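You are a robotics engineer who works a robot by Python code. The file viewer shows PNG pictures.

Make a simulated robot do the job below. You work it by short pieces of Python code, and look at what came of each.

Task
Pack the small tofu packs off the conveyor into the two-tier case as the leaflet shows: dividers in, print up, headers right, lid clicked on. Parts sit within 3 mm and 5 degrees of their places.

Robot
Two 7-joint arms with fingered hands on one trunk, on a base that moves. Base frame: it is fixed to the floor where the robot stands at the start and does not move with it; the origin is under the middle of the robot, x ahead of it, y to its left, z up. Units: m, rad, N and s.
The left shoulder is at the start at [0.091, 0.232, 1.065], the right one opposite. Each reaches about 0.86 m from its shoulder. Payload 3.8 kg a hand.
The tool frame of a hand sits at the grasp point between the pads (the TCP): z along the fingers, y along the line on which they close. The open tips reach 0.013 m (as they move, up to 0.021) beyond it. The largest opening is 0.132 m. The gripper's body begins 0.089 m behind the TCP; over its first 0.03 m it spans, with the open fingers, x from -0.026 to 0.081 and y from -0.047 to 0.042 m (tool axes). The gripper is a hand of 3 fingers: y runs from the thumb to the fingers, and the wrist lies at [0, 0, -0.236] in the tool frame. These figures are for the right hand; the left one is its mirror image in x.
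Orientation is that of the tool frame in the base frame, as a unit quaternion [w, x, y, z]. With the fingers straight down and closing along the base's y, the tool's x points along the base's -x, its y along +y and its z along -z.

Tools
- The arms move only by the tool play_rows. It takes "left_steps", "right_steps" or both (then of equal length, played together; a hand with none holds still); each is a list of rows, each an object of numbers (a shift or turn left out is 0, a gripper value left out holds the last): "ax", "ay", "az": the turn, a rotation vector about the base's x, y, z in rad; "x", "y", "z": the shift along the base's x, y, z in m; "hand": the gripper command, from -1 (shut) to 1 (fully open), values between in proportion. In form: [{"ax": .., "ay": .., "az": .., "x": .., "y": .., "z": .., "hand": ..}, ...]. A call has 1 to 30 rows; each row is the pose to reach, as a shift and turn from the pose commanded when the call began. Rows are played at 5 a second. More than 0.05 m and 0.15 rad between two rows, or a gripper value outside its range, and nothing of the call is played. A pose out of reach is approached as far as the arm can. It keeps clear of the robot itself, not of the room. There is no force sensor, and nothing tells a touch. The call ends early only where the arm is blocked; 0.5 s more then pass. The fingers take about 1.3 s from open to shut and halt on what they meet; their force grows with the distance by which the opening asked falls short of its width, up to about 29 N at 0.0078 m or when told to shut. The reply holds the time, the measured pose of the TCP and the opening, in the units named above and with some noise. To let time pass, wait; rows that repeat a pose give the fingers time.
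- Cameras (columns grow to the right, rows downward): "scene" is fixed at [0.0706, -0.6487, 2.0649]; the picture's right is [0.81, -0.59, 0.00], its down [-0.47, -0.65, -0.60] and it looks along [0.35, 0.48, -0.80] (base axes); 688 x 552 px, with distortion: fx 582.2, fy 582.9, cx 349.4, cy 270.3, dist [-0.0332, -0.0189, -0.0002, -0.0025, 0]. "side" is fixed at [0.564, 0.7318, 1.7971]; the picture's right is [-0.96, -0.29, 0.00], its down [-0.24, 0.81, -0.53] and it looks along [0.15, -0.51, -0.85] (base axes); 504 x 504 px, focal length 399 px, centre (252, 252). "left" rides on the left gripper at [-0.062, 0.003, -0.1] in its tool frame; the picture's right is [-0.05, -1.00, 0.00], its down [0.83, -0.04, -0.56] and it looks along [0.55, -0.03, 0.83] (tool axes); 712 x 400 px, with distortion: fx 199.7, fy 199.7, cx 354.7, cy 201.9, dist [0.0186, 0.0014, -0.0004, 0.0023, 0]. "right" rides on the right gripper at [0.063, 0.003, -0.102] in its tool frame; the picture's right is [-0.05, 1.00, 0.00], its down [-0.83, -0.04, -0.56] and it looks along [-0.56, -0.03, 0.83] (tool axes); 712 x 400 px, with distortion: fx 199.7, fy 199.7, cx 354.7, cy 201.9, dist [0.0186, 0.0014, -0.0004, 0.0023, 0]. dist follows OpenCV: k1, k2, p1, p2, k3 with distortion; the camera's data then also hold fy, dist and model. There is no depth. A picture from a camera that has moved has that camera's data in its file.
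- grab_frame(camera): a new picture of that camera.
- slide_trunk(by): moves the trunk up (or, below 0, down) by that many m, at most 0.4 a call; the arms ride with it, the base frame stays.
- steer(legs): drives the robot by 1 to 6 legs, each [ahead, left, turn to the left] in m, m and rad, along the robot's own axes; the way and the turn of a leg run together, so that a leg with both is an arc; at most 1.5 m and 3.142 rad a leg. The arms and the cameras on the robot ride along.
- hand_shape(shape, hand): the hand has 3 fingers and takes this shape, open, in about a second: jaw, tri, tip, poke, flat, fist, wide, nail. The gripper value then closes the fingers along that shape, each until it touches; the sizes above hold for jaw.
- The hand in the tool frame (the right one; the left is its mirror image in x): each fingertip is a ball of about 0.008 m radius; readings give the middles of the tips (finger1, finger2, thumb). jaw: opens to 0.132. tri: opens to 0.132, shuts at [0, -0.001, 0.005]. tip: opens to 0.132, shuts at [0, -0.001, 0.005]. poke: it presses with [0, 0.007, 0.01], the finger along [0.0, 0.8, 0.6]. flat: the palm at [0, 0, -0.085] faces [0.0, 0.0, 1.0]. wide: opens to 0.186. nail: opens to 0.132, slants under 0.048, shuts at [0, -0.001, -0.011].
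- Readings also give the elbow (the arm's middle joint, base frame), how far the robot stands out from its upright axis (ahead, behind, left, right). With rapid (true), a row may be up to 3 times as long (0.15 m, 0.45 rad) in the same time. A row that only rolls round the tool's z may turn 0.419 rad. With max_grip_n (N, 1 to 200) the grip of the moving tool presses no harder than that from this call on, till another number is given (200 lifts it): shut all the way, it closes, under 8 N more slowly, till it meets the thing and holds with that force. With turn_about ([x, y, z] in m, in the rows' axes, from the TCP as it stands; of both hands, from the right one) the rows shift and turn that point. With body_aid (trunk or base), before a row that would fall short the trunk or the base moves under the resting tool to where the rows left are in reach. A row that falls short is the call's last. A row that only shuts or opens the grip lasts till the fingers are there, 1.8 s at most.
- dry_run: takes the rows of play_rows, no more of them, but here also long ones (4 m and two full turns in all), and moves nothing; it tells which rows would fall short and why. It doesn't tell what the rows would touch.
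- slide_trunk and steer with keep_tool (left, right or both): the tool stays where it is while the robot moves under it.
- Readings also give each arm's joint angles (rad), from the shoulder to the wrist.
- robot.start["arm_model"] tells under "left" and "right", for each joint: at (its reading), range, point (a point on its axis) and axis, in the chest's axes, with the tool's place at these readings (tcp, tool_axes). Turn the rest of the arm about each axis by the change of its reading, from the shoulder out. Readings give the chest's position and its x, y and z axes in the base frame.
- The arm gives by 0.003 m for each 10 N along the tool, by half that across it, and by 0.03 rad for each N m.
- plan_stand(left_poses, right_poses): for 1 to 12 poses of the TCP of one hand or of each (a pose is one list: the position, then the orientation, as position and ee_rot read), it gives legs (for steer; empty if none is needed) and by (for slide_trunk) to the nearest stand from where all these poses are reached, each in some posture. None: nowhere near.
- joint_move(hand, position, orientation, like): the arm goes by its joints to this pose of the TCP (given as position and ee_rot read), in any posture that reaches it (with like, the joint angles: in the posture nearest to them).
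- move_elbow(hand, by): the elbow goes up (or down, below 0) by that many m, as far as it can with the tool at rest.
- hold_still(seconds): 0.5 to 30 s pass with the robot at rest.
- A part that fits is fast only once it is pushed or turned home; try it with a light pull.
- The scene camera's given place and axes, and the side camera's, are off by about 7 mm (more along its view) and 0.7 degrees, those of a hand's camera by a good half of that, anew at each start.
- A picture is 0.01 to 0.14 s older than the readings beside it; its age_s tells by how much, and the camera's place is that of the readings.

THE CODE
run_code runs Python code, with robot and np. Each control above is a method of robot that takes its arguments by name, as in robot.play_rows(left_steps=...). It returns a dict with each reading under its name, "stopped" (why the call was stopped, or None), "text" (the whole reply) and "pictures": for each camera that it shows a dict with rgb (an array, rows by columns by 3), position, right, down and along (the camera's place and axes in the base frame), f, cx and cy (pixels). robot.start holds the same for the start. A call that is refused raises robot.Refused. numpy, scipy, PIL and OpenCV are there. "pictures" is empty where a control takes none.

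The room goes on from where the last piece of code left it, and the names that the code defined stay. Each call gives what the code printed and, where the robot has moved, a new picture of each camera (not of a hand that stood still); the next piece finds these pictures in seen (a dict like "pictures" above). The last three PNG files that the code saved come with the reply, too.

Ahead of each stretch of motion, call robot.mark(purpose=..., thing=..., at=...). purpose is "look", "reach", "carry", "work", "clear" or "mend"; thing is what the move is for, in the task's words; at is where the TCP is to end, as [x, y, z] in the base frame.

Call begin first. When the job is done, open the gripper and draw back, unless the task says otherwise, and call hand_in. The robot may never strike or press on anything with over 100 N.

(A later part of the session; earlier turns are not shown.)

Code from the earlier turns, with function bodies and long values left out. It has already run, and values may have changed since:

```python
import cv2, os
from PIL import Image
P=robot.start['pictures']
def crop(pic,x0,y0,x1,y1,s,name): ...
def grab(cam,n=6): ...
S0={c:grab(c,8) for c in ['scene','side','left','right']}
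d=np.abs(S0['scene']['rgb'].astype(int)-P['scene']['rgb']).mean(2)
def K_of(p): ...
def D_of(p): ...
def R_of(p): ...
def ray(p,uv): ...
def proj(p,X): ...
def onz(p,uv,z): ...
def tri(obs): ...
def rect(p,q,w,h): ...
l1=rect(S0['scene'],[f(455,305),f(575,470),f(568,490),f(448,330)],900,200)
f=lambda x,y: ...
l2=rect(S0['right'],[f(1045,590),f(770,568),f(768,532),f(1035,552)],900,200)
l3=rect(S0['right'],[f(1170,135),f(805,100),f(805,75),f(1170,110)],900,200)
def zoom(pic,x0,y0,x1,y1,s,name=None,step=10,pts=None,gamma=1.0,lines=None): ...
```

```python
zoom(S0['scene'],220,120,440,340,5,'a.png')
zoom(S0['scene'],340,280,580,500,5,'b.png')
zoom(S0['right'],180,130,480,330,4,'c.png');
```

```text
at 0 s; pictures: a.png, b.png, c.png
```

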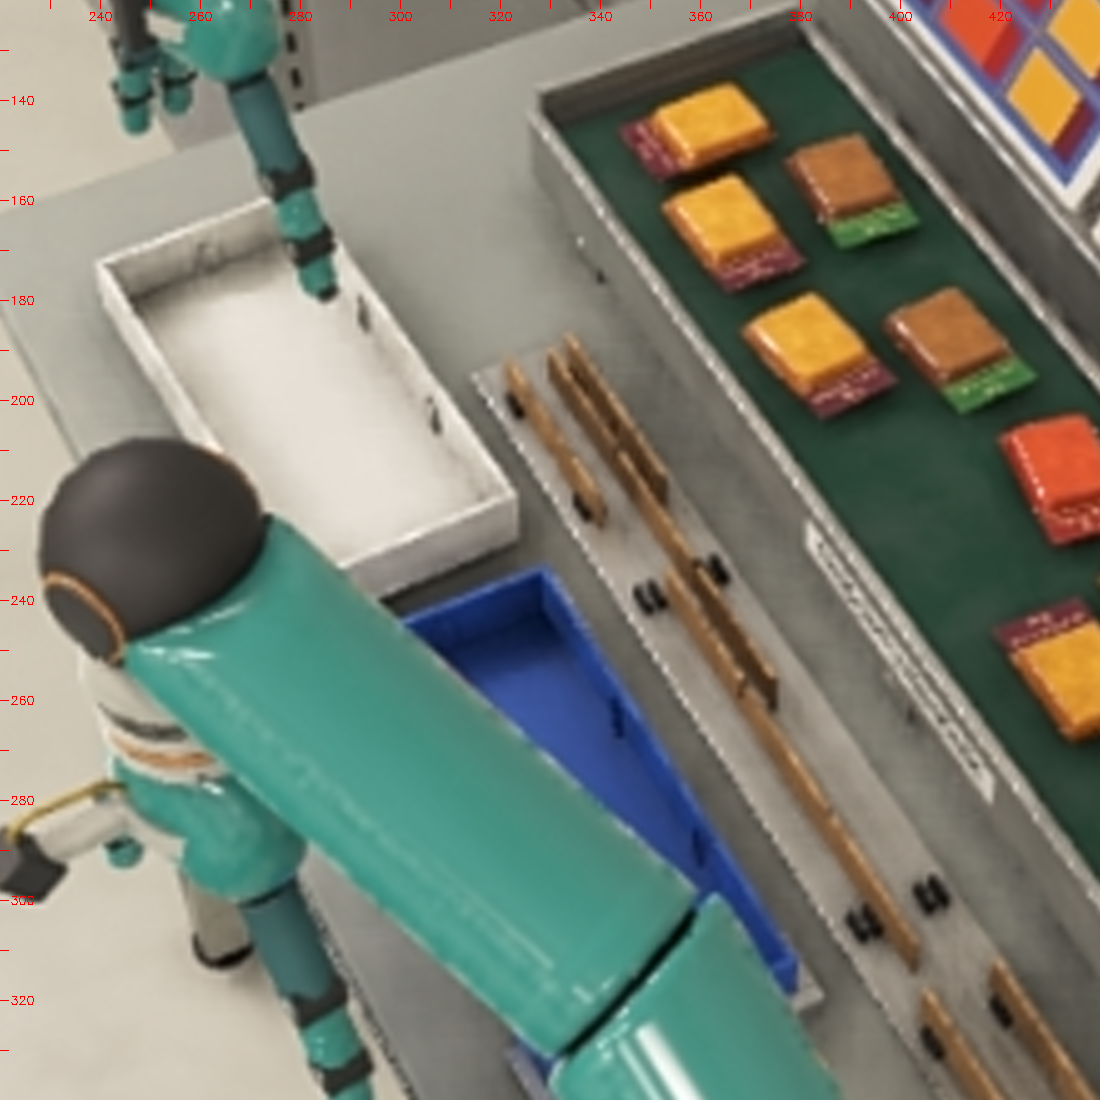

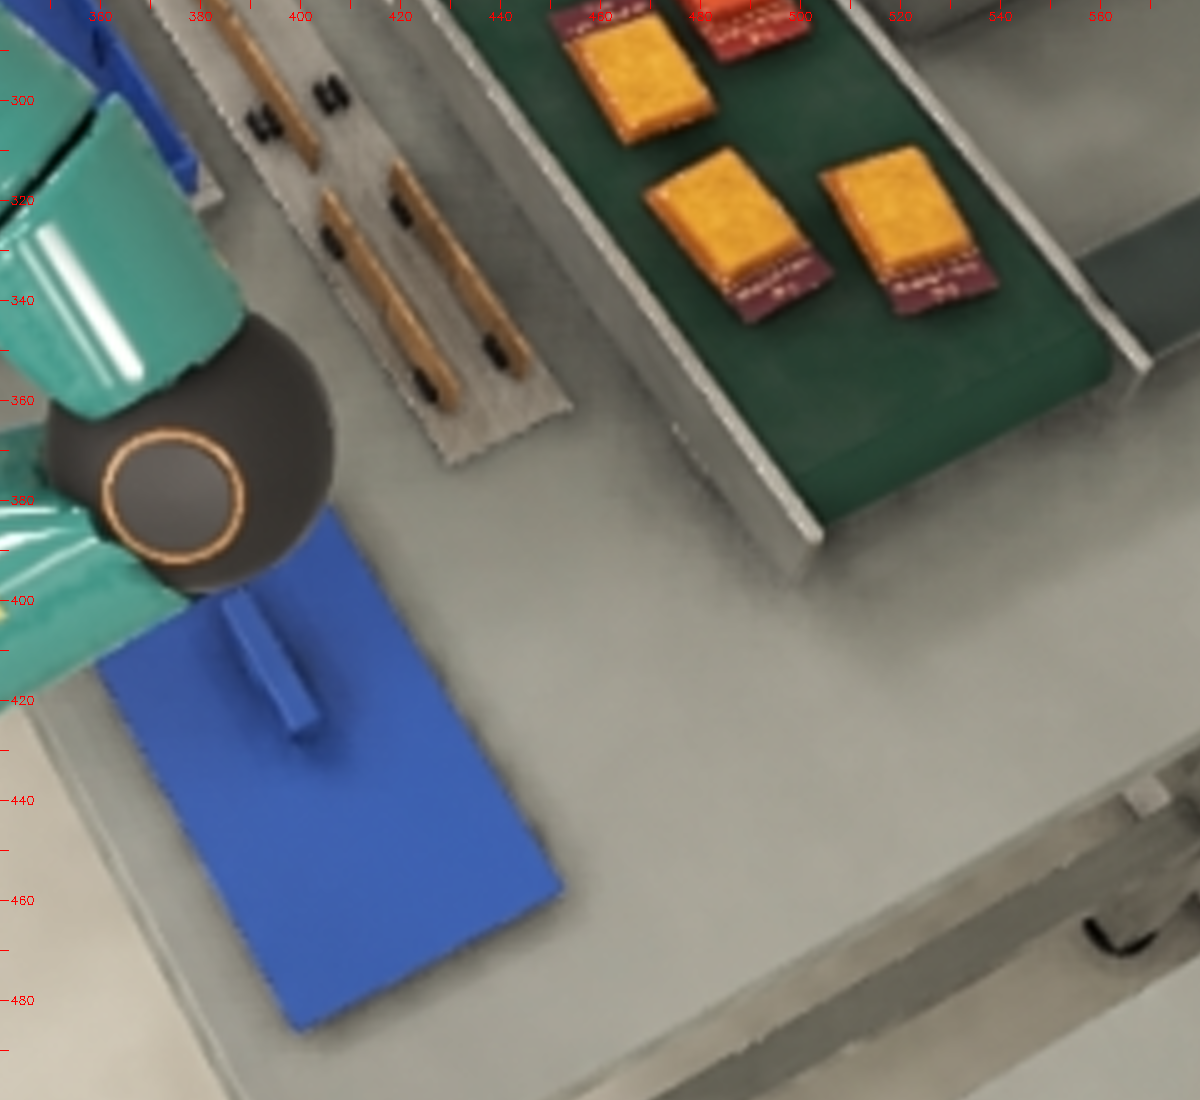

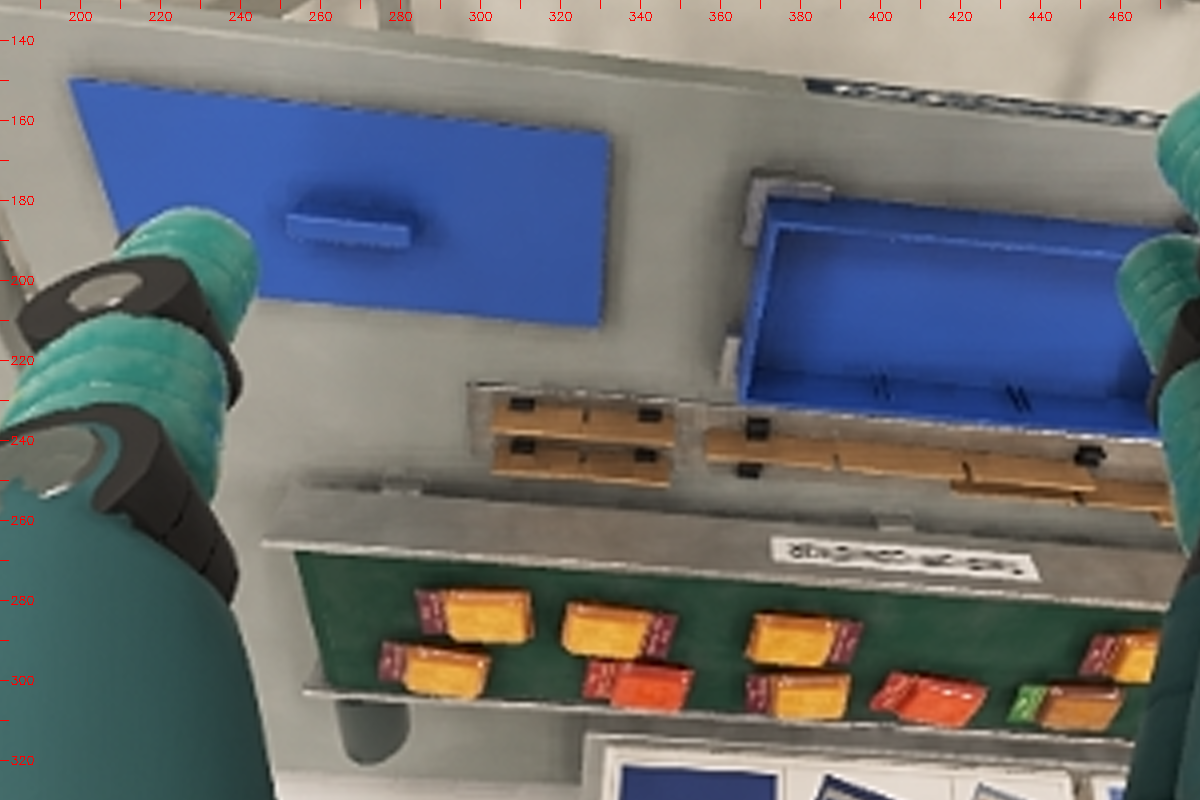

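```python
zoom(S0['side'],200,240,380,440,5,'a.png')
zoom(S0['side'],220,100,420,280,5,'b.png')
zoom(S0['side'],100,200,260,380,6,'c.png');
```

```text
at 0 s; pictures: a.png, b.png, c.png
```

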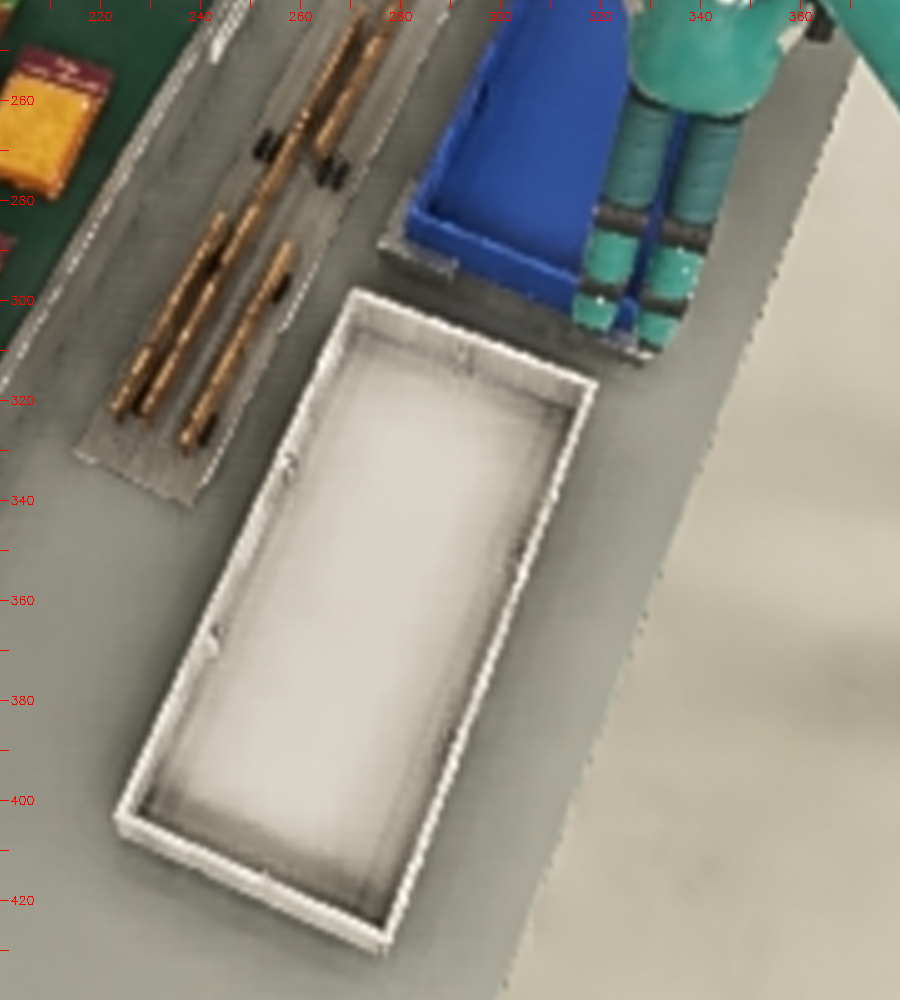

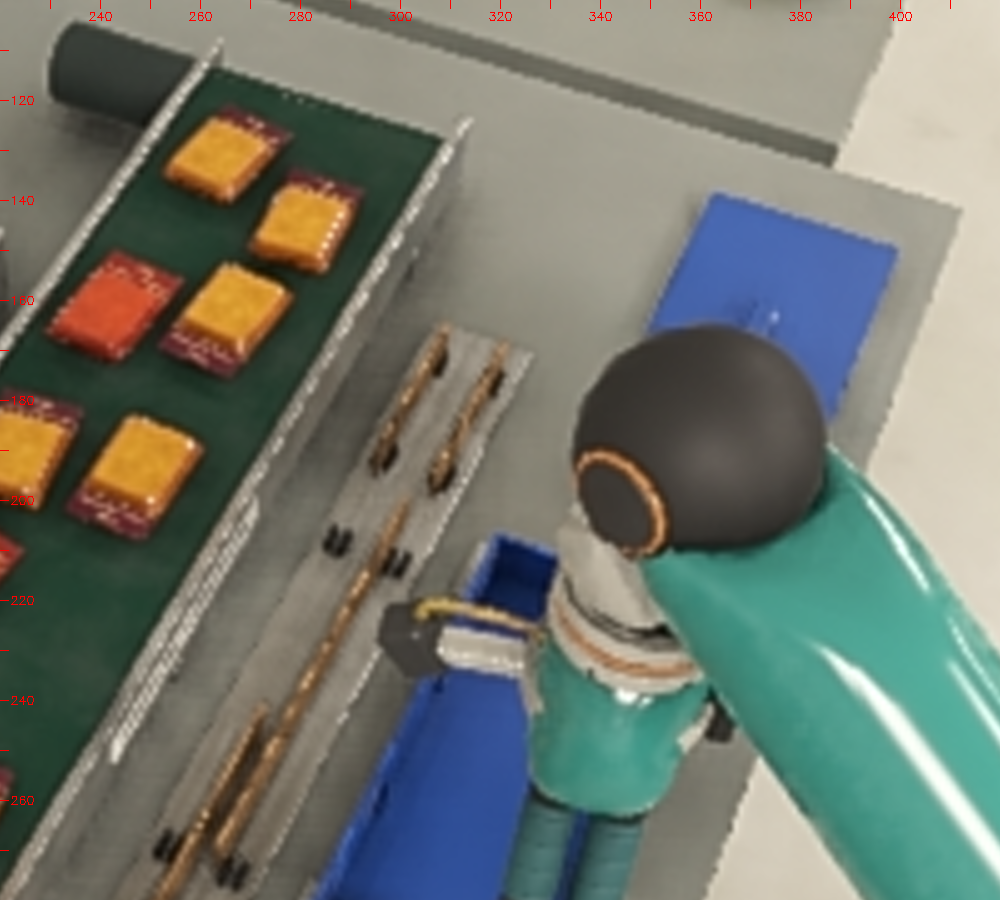

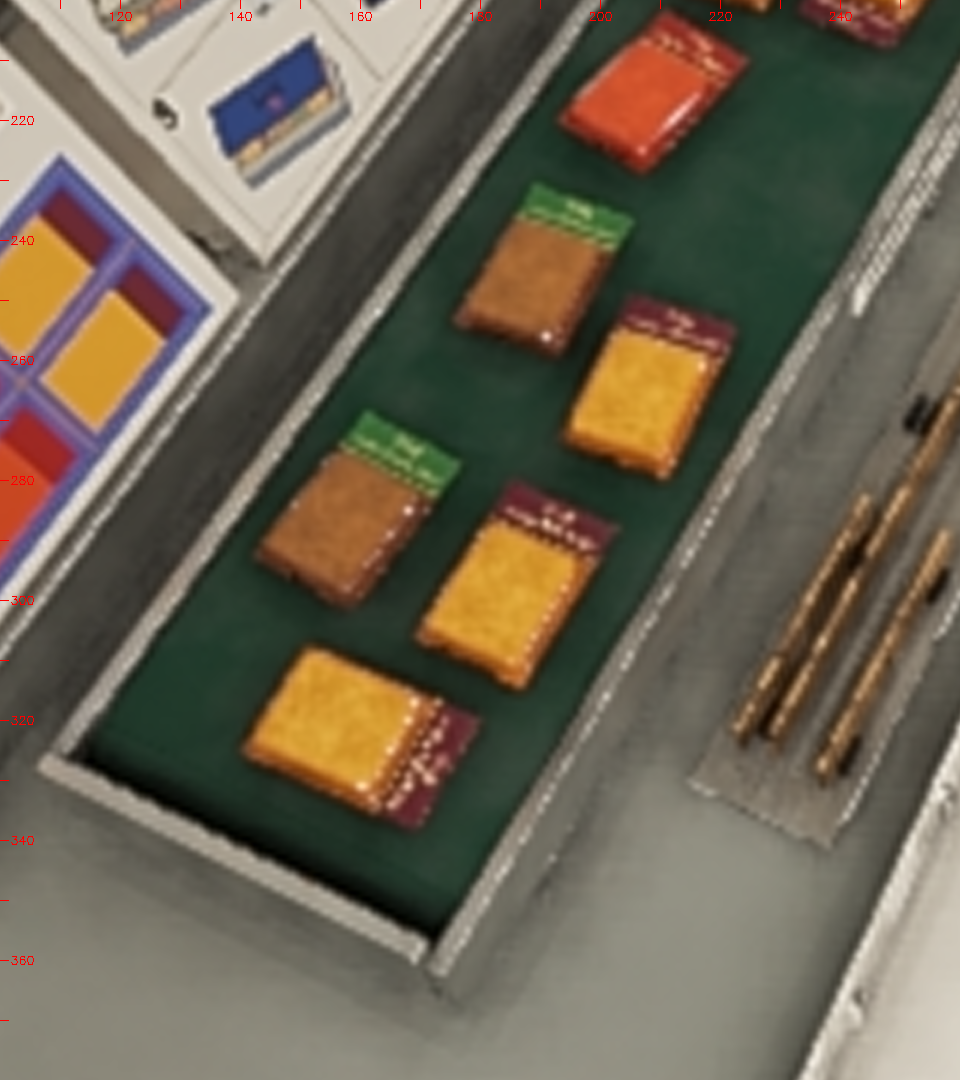

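```python
from scipy.optimize import least_squares
from scipy.spatial.transform import Rotation as Rot
def Z(x0,y0,s): return lambda x,y:(x0+x/s,y0+y/s)
la=Z(150,0,5);lb=Z(370,0,4);ra=Z(480,140,5);rb=Z(180,130,4);sa=Z(220,120,5);sb=Z(340,280,5);da=Z(200,240,5);db=Z(220,100,5);dc=Z(100,200,6)
fs=lambda x,y:(380+(x+.5)/4.5-.5,15+(y+.5)/4.5-.5); fd=lambda x,y:((x+.5)/4-.5,55+(y+.5)/4-.5)
OBS={
'W_FR':{'left':la(1169,102),'scene':sa(517,494),'side':da(354,288)},
'W_NR':{'left':la(1073,603),'side':da(599,383)},
'W_NL':{'left':la(208,436),'right':ra(830,345),'scene':sa(96,261),'side':da(388,946)},
'W_FL':{'right':ra(600,553),'side':da(114,818)},
'B_FL':{'left':lb(186,153),'scene':sa(545,568),'side':da(408,212)},
'B_FR':{'left':lb(868,330),'right':rb(741,404),'scene':sa(798,960),'side':db(497,533)},
'B_NR':{'left':lb(631,641),'right':rb(773,222)},
'L_FL':{'left':lb(925,434),'right':rb(600,327)},
'L_NL':{'left':lb(706,690),'right':rb(610,133)},
'L_NR':{'left':lb(1153,782),'right':rb(70,78),'scene':sb(299,1034),'side':db(899,248)},
'L_FR':{'scene':sb(564,888),'side':db(714,193)},
'R_NL':{'scene':sa(472,375),'side':da(192,503)},
'R_NR':{'scene':sb(451,465),'side':db(535,353),'left':lb(1243,315),'right':rb(470,384)},
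'C_NR':{'scene':sb(818,540),'side':db(467,121),'right':rb(264,544)},
'C_FR':{'scene':sb(1147,370),'side':db(220,42),'right':rb(304,692)},
'T_NR':{'left':lb(1180,833),'side':db(962,210)},
'T_NL':{'right':ra(1068,220),'left':(146,101.5),'side':(277,497),'scene':(213,164)},
'P1':{'scene':fs(522,285),'side':fd(262,418)},
'P2':{'scene':fs(1003,725),'side':fd(650,33)},
'P3':{'scene':fs(505,265),'side':fd(240,442)},
'P4':{'scene':fs(322,515),'side':fd(443,686)},
'P5':{'scene':fs(243,642),'side':fd(543,787),},
'dA_R':{'left':lb(1021,137),'scene':sb(317,150),'side':db(408,503),'right':rb(707,447)},
'c1_L':{'left':lb(1056,183),'scene':sb(329,192),'side':db(437,478),'right':rb(674,440)},
'c1_R':{'left':lb(1342,256),'scene':sb(458,388),'side':db(505,345),'right':rb(493,429)},
}
for k,o in OBS.items():
    X,e=tri([(S0[c],uv) for c,uv in o.items()]);print(k,X,list(o),e)
def adj(p,d):
    q=dict(p);Rr=Rot.from_rotvec(d[3:]).as_matrix()
    q['position']=p['position']+d[:3]
    for a in('right','down','along'):q[a]=Rr@p[a]
    return q
cams=['scene','side','left','right']
names=list(OBS)
X0=np.array([tri([(S0[c],uv) for c,uv in OBS[k].items()])[0] for k in names])
def res(v):
    C={c:adj(S0[c],v[6*i:6*i+6]) for i,c in enumerate(cams)}
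    X=v[24:].reshape(-1,3);r=[]
    for k,x in zip(names,X):
        for c,uv in OBS[k].items(): r+=list((proj(C[c],x)[0]-uv)/.4)
    for i,c in enumerate(cams):
        s=1 if i<2 else .55
        r+=list(v[6*i:6*i+3]/(.005*s))+list(v[6*i+3:6*i+6]/(.008*s))
    I={k:x for k,x in zip(names,X)}
    for g in (['W_FR','W_NR','W_NL','W_FL'],['B_FL','B_FR','B_NR'],['L_FL','L_NL','L_NR','L_FR'],['T_NR','T_NL'],['R_NL','R_NR'],['C_NR','C_FR']):
        z=np.array([I[k][2] for k in g]);r+=list((z-z.mean())/.0005)
    return np.array(r)
sol=least_squares(res,np.r_[np.zeros(24),X0.ravel()],loss='soft_l1')
print(sol.x[:24].reshape(4,6))
DC={c:sol.x[6*i:6*i+6] for i,c in enumerate(cams)}
C0={c:adj(S0[c],DC[c]) for c in cams}
PT={k:x for k,x in zip(names,sol.x[24:].reshape(-1,3))}
for k in names: print(k,PT[k],[tuple(np.round(proj(C0[c],PT[k])[0]-uv,1)) for c,uv in OBS[k].items()])
```

```text
W_FR [0.6464 0.2768 0.8389] ['left', 'scene', 'side'] [array([ 2. , -8.9]), array([-2.4,  1. ]), array([ 0.8, -0.1])]
W_NR [0.5104 0.2958 0.8471] ['left', 'side'] [array([-0.6, -2.1]), array([ 1.4, -0.2])]
W_NL [0.5481 0.5796 0.8422] ['left', 'right', 'scene', 'side'] [array([-4.1, -5.6]), array([-2.3, -0.6]), array([-2.6,  0. ]), array([ 1., -2.])]
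W_FL [0.684  0.5673 0.8445] ['right', 'side'] [array([ 0.6, -0.5]), array([-0.5, -0.7])]
B_FL [0.6298 0.2249 0.837 ] ['left', 'scene', 'side'] [array([ 3.4, -8. ]), array([-2.3,  0.8]), array([0.9, 0.3])]
B_FR [ 0.5855 -0.0597  0.8392] ['left', 'right', 'scene', 'side'] [array([10. , -7.1]), array([ 0.6, -1.5]), array([-2.4,  0.7]), array([0.3, 0.2])]
B_NR [ 0.4496 -0.0365  0.8392] ['left', 'right'] [array([ 3.9, -1.5]), array([ 1.6, -2.1])]
L_FL [ 0.5408 -0.1481  0.8047] ['left', 'right'] [array([ 6.9, -2.4]), array([ 1.6, -2.4])]
L_NL [ 0.4085 -0.1279  0.8005] ['left', 'right'] [array([ 3.2, -1. ]), array([ 1.3, -1.9])]
L_NR [ 0.3656 -0.4172  0.8031] ['left', 'right', 'scene', 'side'] [array([ 9.7, -1.8]), array([ 2.8, -0.1]), array([-2.5,  1.9]), array([0.8, 0.9])]
L_FR [ 0.5027 -0.4372  0.8056] ['scene', 'side'] [array([-0.8,  0.3]), array([-0.4, -0.3])]
R_NL [0.7024 0.4005 0.7989] ['scene', 'side'] [array([-0.8,  0.3]), array([-0.8, -0.6])]
R_NR [ 0.5932 -0.2501  0.7997] ['scene', 'side', 'left', 'right'] [array([-2.5,  1.3]), array([0.1, 0.6]), array([14. , -6.8]), array([ 0.6, -1.2])]
C_NR [ 0.6808 -0.3977  0.863 ] ['scene', 'side', 'right'] [array([-0.5,  0.7]), array([-0.1, -1.4]), array([ 1.5, -0.7])]
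C_FR [ 0.8671 -0.4289  0.8634] ['scene', 'side', 'right'] [array([-0.2,  0.9]), array([ 0. , -1.4]), array([ 1.5, -0.7])]
T_NR [ 0.3207 -0.4835  0.7881] ['left', 'side'] [array([ 5.3, -1.2]), array([1.3, 1.6])]
T_NL [0.515  0.7023 0.799 ] ['right', 'left', 'side', 'scene'] [array([-1.8,  0. ]), array([-4.8, -5.2]), array([ 0.9, -2.4]), array([-2.8,  0.5])]
P1 [1.1797 0.2052 1.1228] ['scene', 'side'] [array([-0.4,  0.5]), array([-0.6, -0.5])]
P2 [ 1.1145 -0.2094  1.1235] ['scene', 'side'] [array([-0.7,  0.7]), array([-0.6, -0.7])]
P3 [1.1837 0.2249 1.1227] ['scene', 'side'] [array([-0.8,  0.9]), array([-1.1, -1. ])]
P4 [1.0928 0.2547 0.9563] ['scene', 'side'] [array([-0.6,  0.5]), array([-0.7, -0.6])]
P5 [1.0433 0.2617 0.8678] ['scene', 'side'] [array([-0.9,  0.7]), array([-1. , -0.8])]
dA_R [ 0.6444 -0.0841  0.8214] ['left', 'scene', 'side', 'right'] [array([ 8.8, -8.2]), array([-2.2,  1.5]), array([ 0.5, -0.4]), array([ 0.7, -0.7])]
c1_L [ 0.6321 -0.107   0.8237] ['left', 'scene', 'side', 'right'] [array([10.6, -8.2]), array([-2.5,  1.3]), array([ 0.2, -0.4]), array([ 0.6, -1.2])]
c1_R [ 0.6122 -0.2301  0.8254] ['left', 'scene', 'side', 'right'] [array([14.8, -8.2]), array([-2.2,  1.5]), array([ 0.5, -0.2]), array([ 1.2, -1.5])]
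[[-0.0023 -0.      0.0015  0.0019  0.0063  0.0009]
 [-0.0064 -0.0034 -0.0017  0.001  -0.0019 -0.0018]
 [ 0.0053 -0.      0.0063 -0.0025  0.0027  0.0003]
 [-0.0006  0.0009 -0.0058  0.0018  0.0038  0.0017]]
W_FR [0.6424 0.2769 0.8403] [(np.float64(-0.0), np.float64(0.0)), (np.float64(0.1), np.float64(0.1)), (np.float64(-0.0), np.float64(0.0))]
W_NR [0.5085 0.2928 0.8402] [(np.float64(-0.0), np.float64(0.1)), (np.float64(-0.2), np.float64(-0.1))]
W_NL [0.544  0.5813 0.8402] [(np.float64(-0.2), np.float64(0.0)), (np.float64(-0.2), np.float64(0.0)), (np.float64(-0.2), np.float64(-0.1)), (np.float64(0.2), np.float64(-0.2))]
W_FL [0.6784 0.565  0.8403] [(np.float64(0.1), np.float64(-0.5)), (np.float64(-0.2), np.float64(-0.2))]
B_FL [0.6256 0.2256 0.8396] [(np.float64(0.2), np.float64(0.0)), (np.float64(0.1), np.float64(-0.5)), (np.float64(0.2), np.float64(0.4))]
B_FR [ 0.5804 -0.0592  0.8397] [(np.float64(0.1), np.float64(-0.1)), (np.float64(0.0), np.float64(-0.4)), (np.float64(-0.1), np.float64(-0.0)), (np.float64(-0.1), np.float64(0.2))]
B_NR [ 0.4483 -0.0385  0.8397] [(np.float64(0.1), np.float64(-0.1)), (np.float64(0.1), np.float64(-0.2))]
L_FL [ 0.5402 -0.1491  0.8043] [(np.float64(0.1), np.float64(-0.0)), (np.float64(0.2), np.float64(-0.4))]
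L_NL [ 0.4075 -0.1282  0.8042] [(np.float64(-0.1), np.float64(0.3)), (np.float64(-0.1), np.float64(0.4))]
L_NR [ 0.3613 -0.4148  0.8044] [(np.float64(0.2), np.float64(-0.3)), (np.float64(0.0), np.float64(-0.0)), (np.float64(-0.1), np.float64(0.1)), (np.float64(0.3), np.float64(0.7))]
L_FR [ 0.4943 -0.435   0.8044] [(np.float64(0.1), np.float64(0.1)), (np.float64(-0.0), np.float64(0.3))]
R_NL [0.6936 0.4005 0.8008] [(np.float64(0.4), np.float64(0.0)), (np.float64(0.1), np.float64(0.2))]
R_NR [ 0.5881 -0.2479  0.8007] [(np.float64(-0.5), np.float64(-0.1)), (np.float64(-0.3), np.float64(0.7)), (np.float64(0.2), np.float64(0.0)), (np.float64(-0.4), np.float64(-0.1))]
C_NR [ 0.6729 -0.3942  0.8614] [(np.float64(-0.0), np.float64(-0.1)), (np.float64(-0.1), np.float64(-0.4)), (np.float64(-0.0), np.float64(-0.4))]
C_FR [ 0.8583 -0.4252  0.8613] [(np.float64(-0.0), np.float64(0.1)), (np.float64(0.1), np.float64(-0.1)), (np.float64(0.3), np.float64(0.1))]
T_NR [ 0.3208 -0.4775  0.796 ] [(np.float64(0.1), np.float64(-0.1)), (np.float64(0.2), np.float64(0.3))]
T_NL [0.5106 0.7045 0.796 ] [(np.float64(0.1), np.float64(0.2)), (np.float64(0.0), np.float64(-0.6)), (np.float64(0.3), np.float64(-0.0)), (np.float64(-0.5), np.float64(0.7))]
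P1 [1.1685 0.2047 1.1241] [(np.float64(0.2), np.float64(-0.2)), (np.float64(0.2), np.float64(0.2))]
P2 [ 1.1038 -0.2084  1.1238] [(np.float64(-0.1), np.float64(0.1)), (np.float64(-0.1), np.float64(-0.1))]
P3 [1.1722 0.2243 1.1239] [(np.float64(-0.2), np.float64(0.2)), (np.float64(-0.2), np.float64(-0.2))]
P4 [1.0819 0.2544 0.9583] [(np.float64(0.2), np.float64(-0.2)), (np.float64(0.2), np.float64(0.1))]
P5 [1.0325 0.2616 0.87  ] [(np.float64(-0.1), np.float64(0.0)), (np.float64(-0.0), np.float64(-0.0))]
dA_R [ 0.6402 -0.0838  0.8249] [(np.float64(-0.3), np.float64(0.2)), (np.float64(0.6), np.float64(-0.1)), (np.float64(-0.2), np.float64(-1.0)), (np.float64(-0.0), np.float64(1.6))]
c1_L [ 0.6275 -0.1064  0.826 ] [(np.float64(-0.2), np.float64(0.1)), (np.float64(0.0), np.float64(0.0)), (np.float64(-0.4), np.float64(-0.7)), (np.float64(-0.1), np.float64(0.7))]
c1_R [ 0.6072 -0.2285  0.8274] [(np.float64(-0.1), np.float64(-0.0)), (np.float64(0.1), np.float64(-0.0)), (np.float64(0.1), np.float64(-0.4)), (np.float64(0.0), np.float64(0.1))]
at 0 s; pictures: none, as the robot has not moved
```

```python
TH=np.radians(-9.0)
EX=np.array([np.cos(TH),np.sin(TH),0]);EY=np.array([-np.sin(TH),np.cos(TH),0]);EZ=np.array([0,0,1.])
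O=(PT['B_FL']+PT['B_NR'])/2;O[2]=0
RS=np.c_[EX,EY,EZ]
def S2B(s): return O+np.array(s,float)@RS.T
def B2S(b): return (np.array(b,float)-O)@RS
print(O)
for k in names: print(k,B2S(PT[k]))
def ortho(p,z,x0,x1,y0,y1,s,name=None,grid=0.01,gamma=1.,lines=None):
    # station frame; picture up = +x, picture left = +y ; s px per m
    W=int(round((y1-y0)*s));H=int(round((x1-x0)*s))
    yy=y1-np.arange(W)/s;xx=x1-np.arange(H)/s
    Y,X=np.meshgrid(yy,xx)
    Pw=S2B(np.c_[X.ravel(),Y.ravel(),np.full(X.size,z)])
    uv=proj(p,Pw).reshape(H,W,2).astype(np.float32)
    c=cv2.remap(p['rgb'],uv[...,0],uv[...,1],cv2.INTER_CUBIC)
    if gamma!=1: c=(255*(c/255.)**gamma).astype(np.uint8)
    if grid:
        for i in range(int(np.ceil(y0/grid)),int(np.floor(y1/grid))+1):
            u=int(round((y1-i*grid)*s));cv2.line(c,(u,0),(u,6),(255,0,0),1)
            if i%5==0 or grid*s>35: cv2.putText(c,'%d'%round(i*grid*1000),(u-12,18),0,.38,(255,0,0),1)
        for i in range(int(np.ceil(x0/grid)),int(np.floor(x1/grid))+1):
            v=int(round((x1-i*grid)*s));cv2.line(c,(0,v),(6,v),(255,0,0),1)
            if i%5==0 or grid*s>35: cv2.putText(c,'%d'%round(i*grid*1000),(8,v+4),0,.38,(255,0,0),1)
    if lines is not None:
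        for L in lines:
            L=np.array(L);q=np.round(np.c_[(y1-L[:,1])*s,(x1-L[:,0])*s]*16).astype(np.int32)
            cv2.polylines(c,[q],False,(255,0,255),1,cv2.LINE_AA,4)
    if name: Image.fromarray(c).save(name)
    return c
Image.fromarray(np.vstack([ortho(C0[c],0.85,0.19,0.42,-0.47,0.50,1500) for c in ('scene','side','right')])).save('a.png')
Image.fromarray(np.vstack([ortho(C0[c],0.826,0.08,0.2,-0.36,0.36,2000) for c in ('scene','side','right','left')])).save('b.png')
```

```text
[0.5369 0.0936 0.    ]
W_FR [0.0755 0.1976 0.8403]
W_NR [-0.0593  0.1923  0.8402]
W_NL [-0.0693  0.4828  0.8402]
W_FL [0.066  0.4878 0.8403]
B_FL [0.0669 0.1443 0.8396]
B_FR [ 0.0669 -0.144   0.8397]
B_NR [-0.0669 -0.1443  0.8397]
L_FL [ 0.0412 -0.2391  0.8043]
L_NL [-0.0931 -0.2393  0.8042]
L_NR [-0.0939 -0.5296  0.8044]
L_FR [ 0.0406 -0.5287  0.8044]
R_NL [0.1067 0.3277 0.8008]
R_NR [ 0.104  -0.3293  0.8007]
C_NR [ 0.2106 -0.4605  0.8614]
C_FR [ 0.3985 -0.4621  0.8613]
T_NR [-0.1242 -0.5979  0.796 ]
T_NL [-0.1216  0.5993  0.796 ]
P1 [0.6064 0.2086 1.1241]
P2 [ 0.6071 -0.2096  1.1238]
P3 [0.607  0.2285 1.1239]
P4 [0.5131 0.2441 0.9583]
P5 [0.4632 0.2435 0.87  ]
dA_R [ 0.1298 -0.159   0.8249]
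c1_L [ 0.1208 -0.1834  0.826 ]
c1_R [ 0.1198 -0.3071  0.8274]
at 0 s; pictures: a.png, b.png
```

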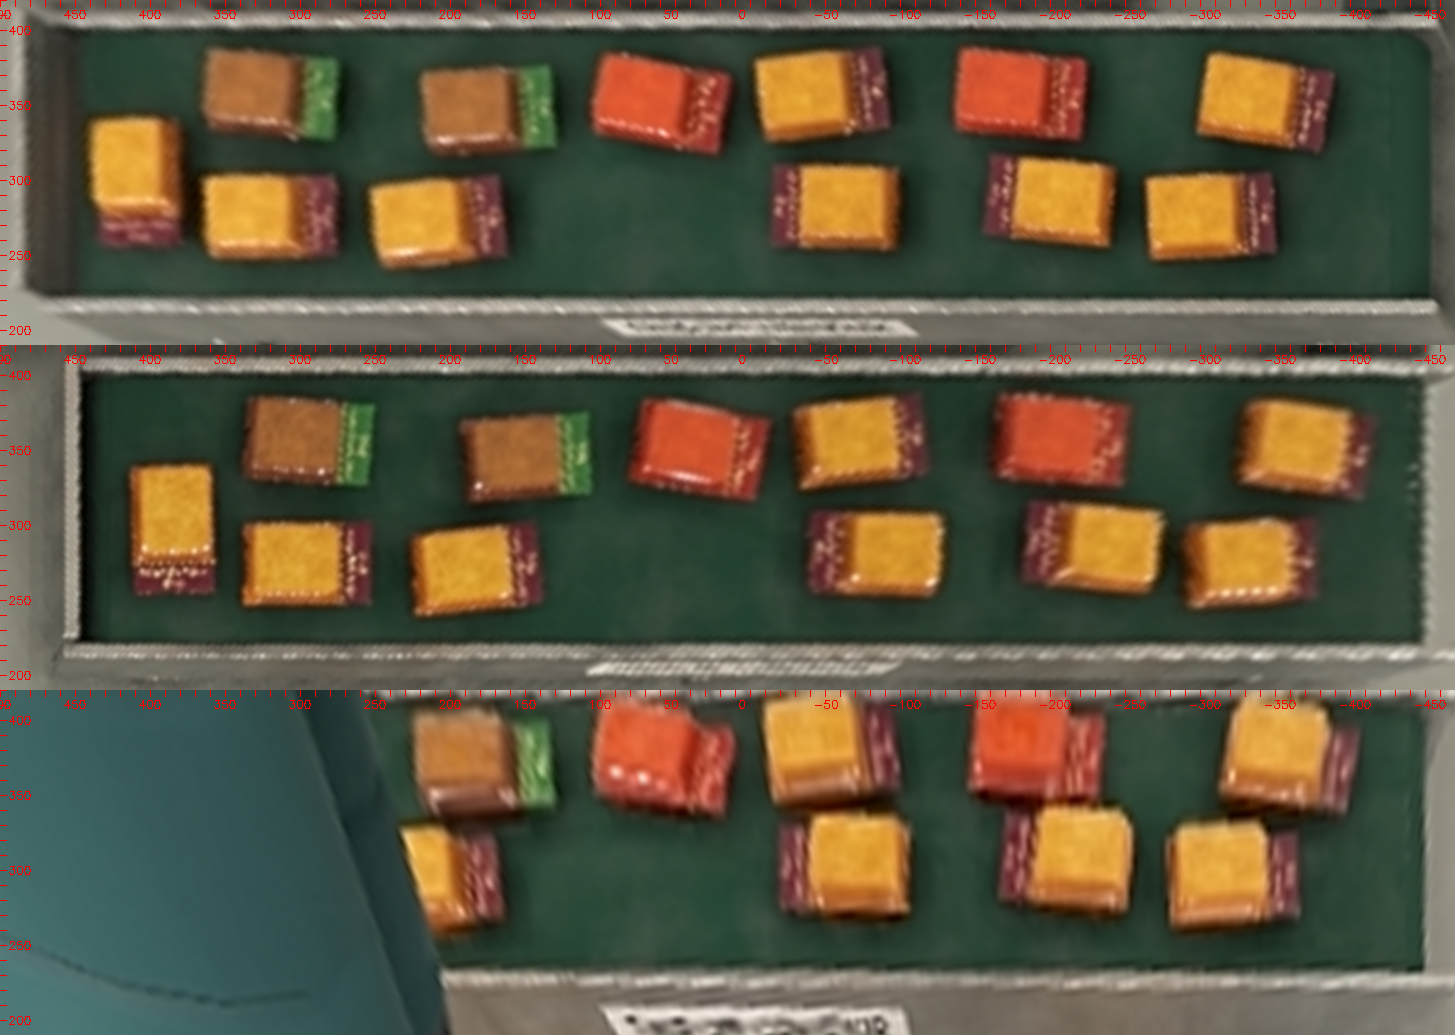

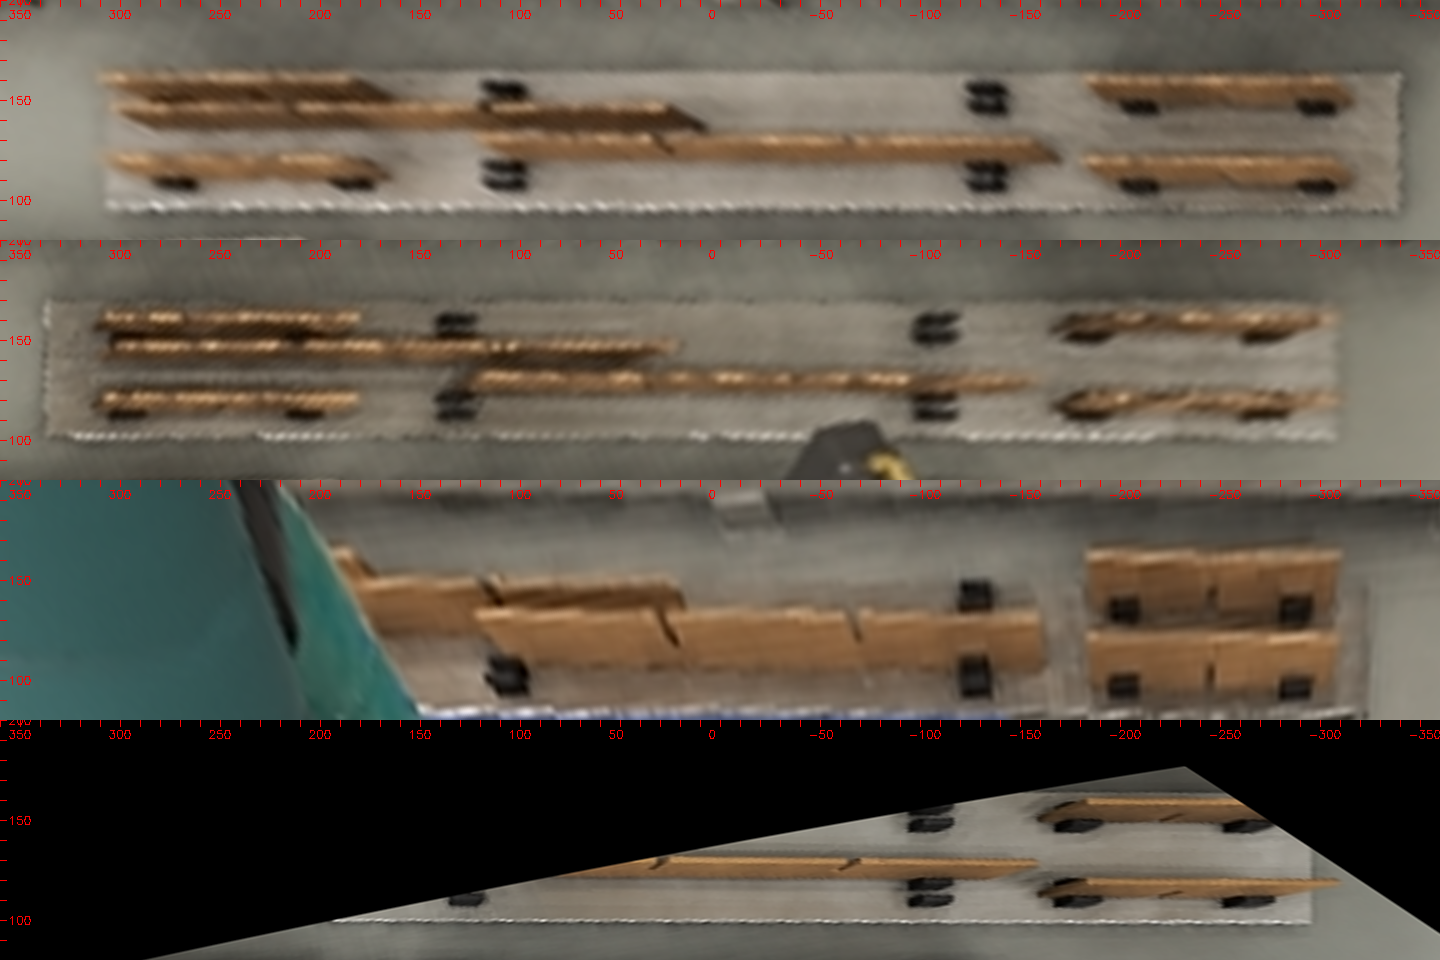

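```python
r=robot.grab_frame(camera='right');print(r.keys(),r['text'])
A=[];B=[]
for i in range(12):
    p=robot.grab_frame(camera='right')['pictures']['right'];A.append(p['position']);B.append(np.r_[p['along'],p['right']])
print(np.mean(A,0),np.std(A,0),np.std(B,0))
def height_on(p,uv,xy):
    zs=np.linspace(.78,.90,601);q=proj(p,np.c_[np.tile(xy,(601,1)),zs]);e=np.linalg.norm(q-uv,axis=1);i=e.argmin();return zs[i],e[i]
wn=PT['W_NL'];wd=(PT['W_NR']-wn);wd/=np.linalg.norm(wd);wf=(PT['W_FL']-wn);wf/=np.linalg.norm(wf)
inner=wn+.004*wd+.004*wf
print('white floor',height_on(C0['left'],la(282,415),inner[:2]),height_on(C0['right'],ra(688,350),inner[:2]))
inner=PT['W_FL']+.004*wd-.004*wf
print(height_on(C0['right'],ra(541,497),inner[:2]))
print('white bottom',height_on(C0['right'],ra(722,300),wn[:2]),height_on(C0['scene'],sa(518,541),PT['W_FR'][:2]))
mid=(PT['W_NL']+PT['W_FL'])/2+.005*wd
print('rib',height_on(C0['left'],la(187,178),mid[:2]),height_on(C0['left'],la(245,190),mid[:2]))
for z in (0.83,0.845):
    Image.fromarray(np.vstack([ortho(C0[c],z,0.23,0.41,0.1,0.46,3500) for c in ('scene','side')])).save('a.png' if z<.84 else 'b.png')
zoom(S0['right'],270,265,470,320,7,'c.png');
```

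```text
dict_keys(['stopped', 'text', 'taken', 'pictures']) taken
[ 0.233  -0.0708  1.2348] [0. 0. 0.] [0. 0. 0. 0. 0. 0.]
white floor (np.float64(0.8052), np.float64(0.6012434927271059)) (np.float64(0.7996), np.float64(10.250300152465526))
(np.float64(0.8082), np.float64(1.1061355347113313))
white bottom (np.float64(0.799), np.float64(0.7349316608255625)) (np.float64(0.8004), np.float64(0.5289292542487729))
rib (np.float64(0.8268), np.float64(0.299546774694339)) (np.float64(0.7998000000000001), np.float64(0.3695049516908472))
at 0 s; pictures: a.png, b.png, c.png
```

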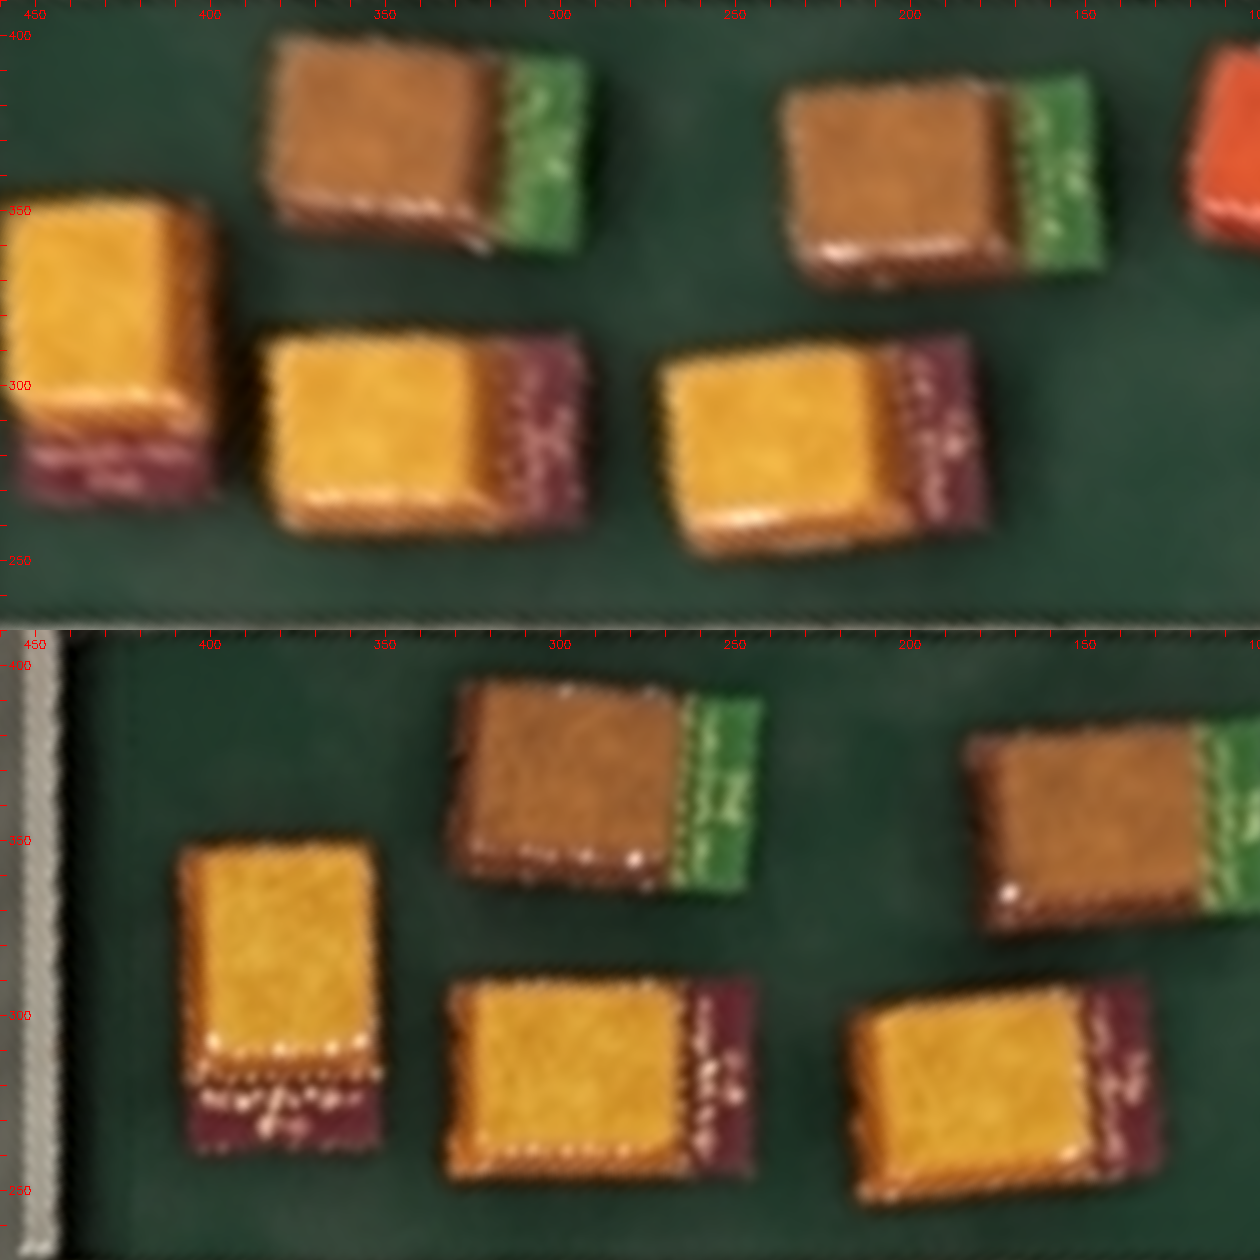

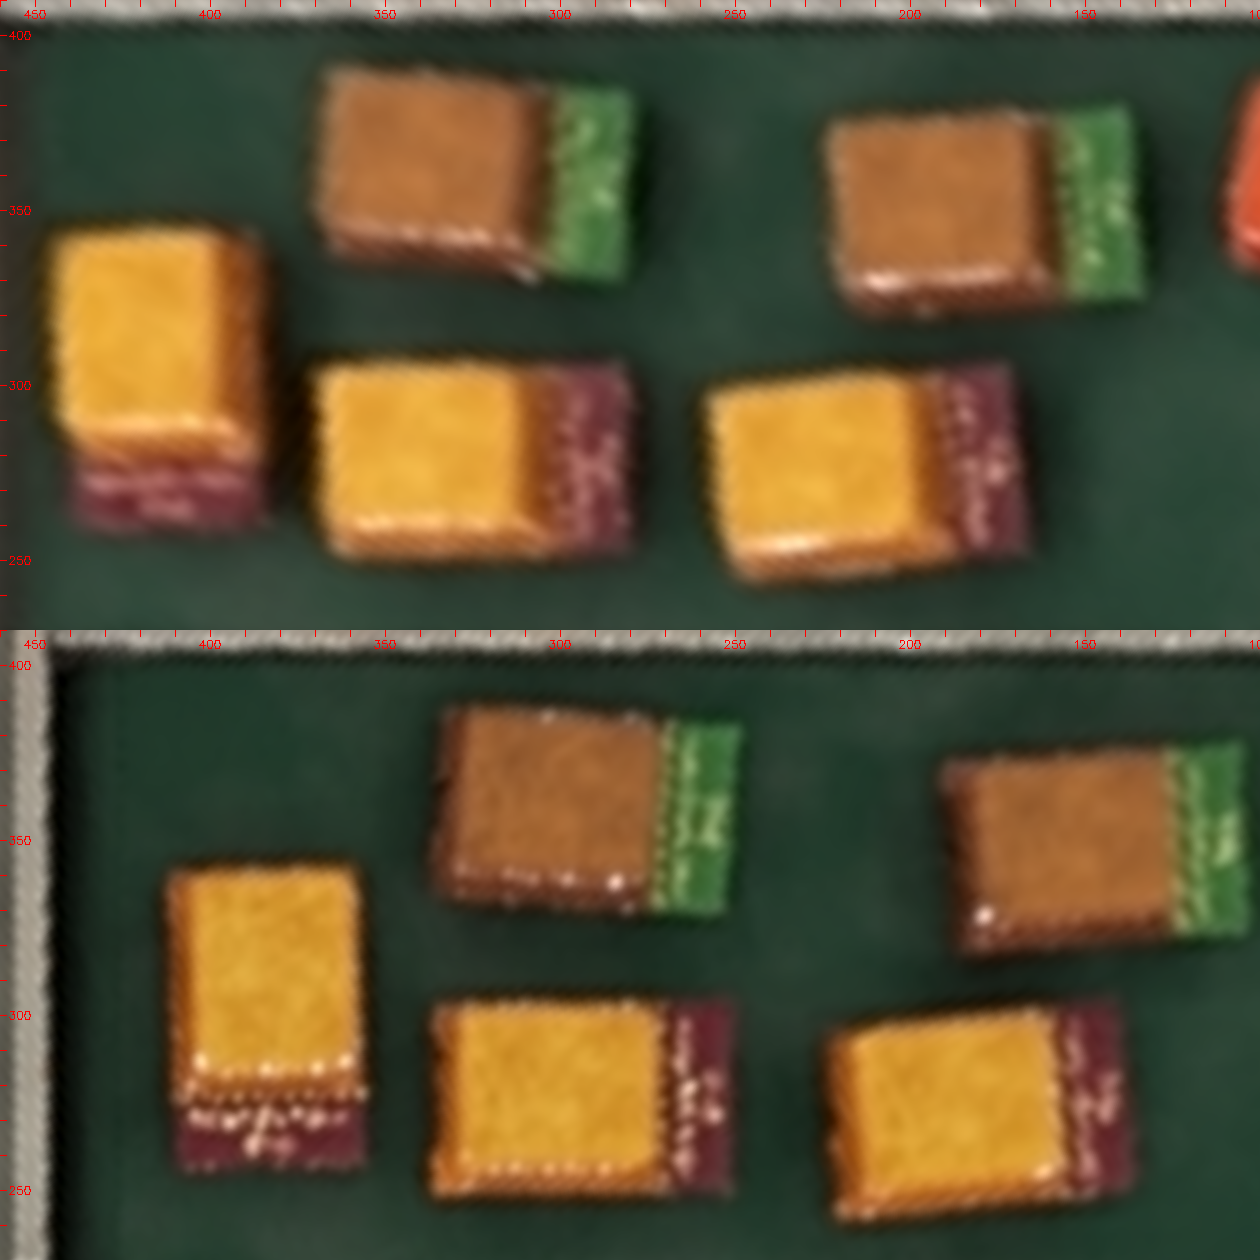

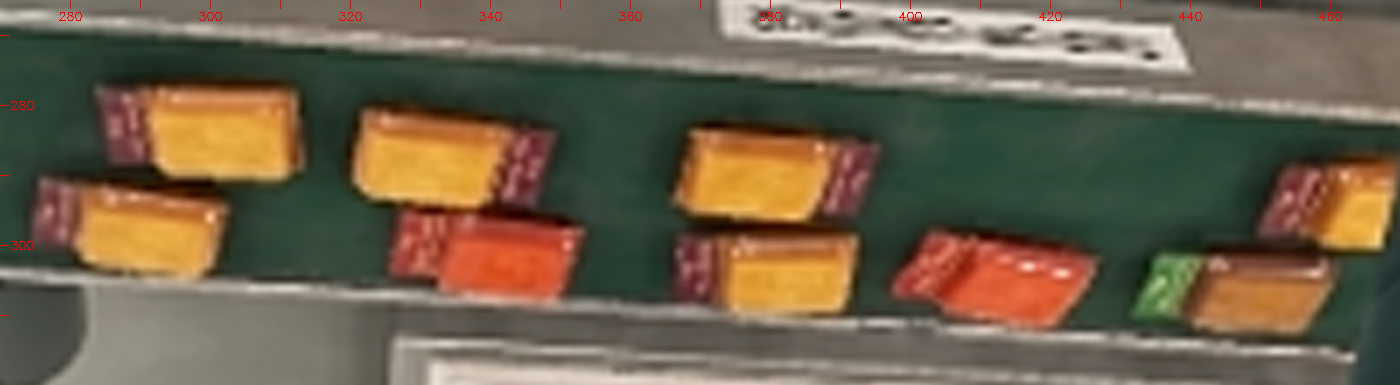

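```python
for z,n in ((0.868,'a.png'),(0.882,'b.png')):
    Image.fromarray(np.vstack([ortho(C0[c],z,0.22,0.40,-0.42,0.02,3000) for c in ('scene','side','right')])).save(n)
Image.fromarray(np.vstack([ortho(C0[c],0.868,0.22,0.40,0.0,0.44,3000) for c in ('scene','side')])).save('c.png')
```

```text
at 0 s; pictures: a.png, b.png, c.png
```

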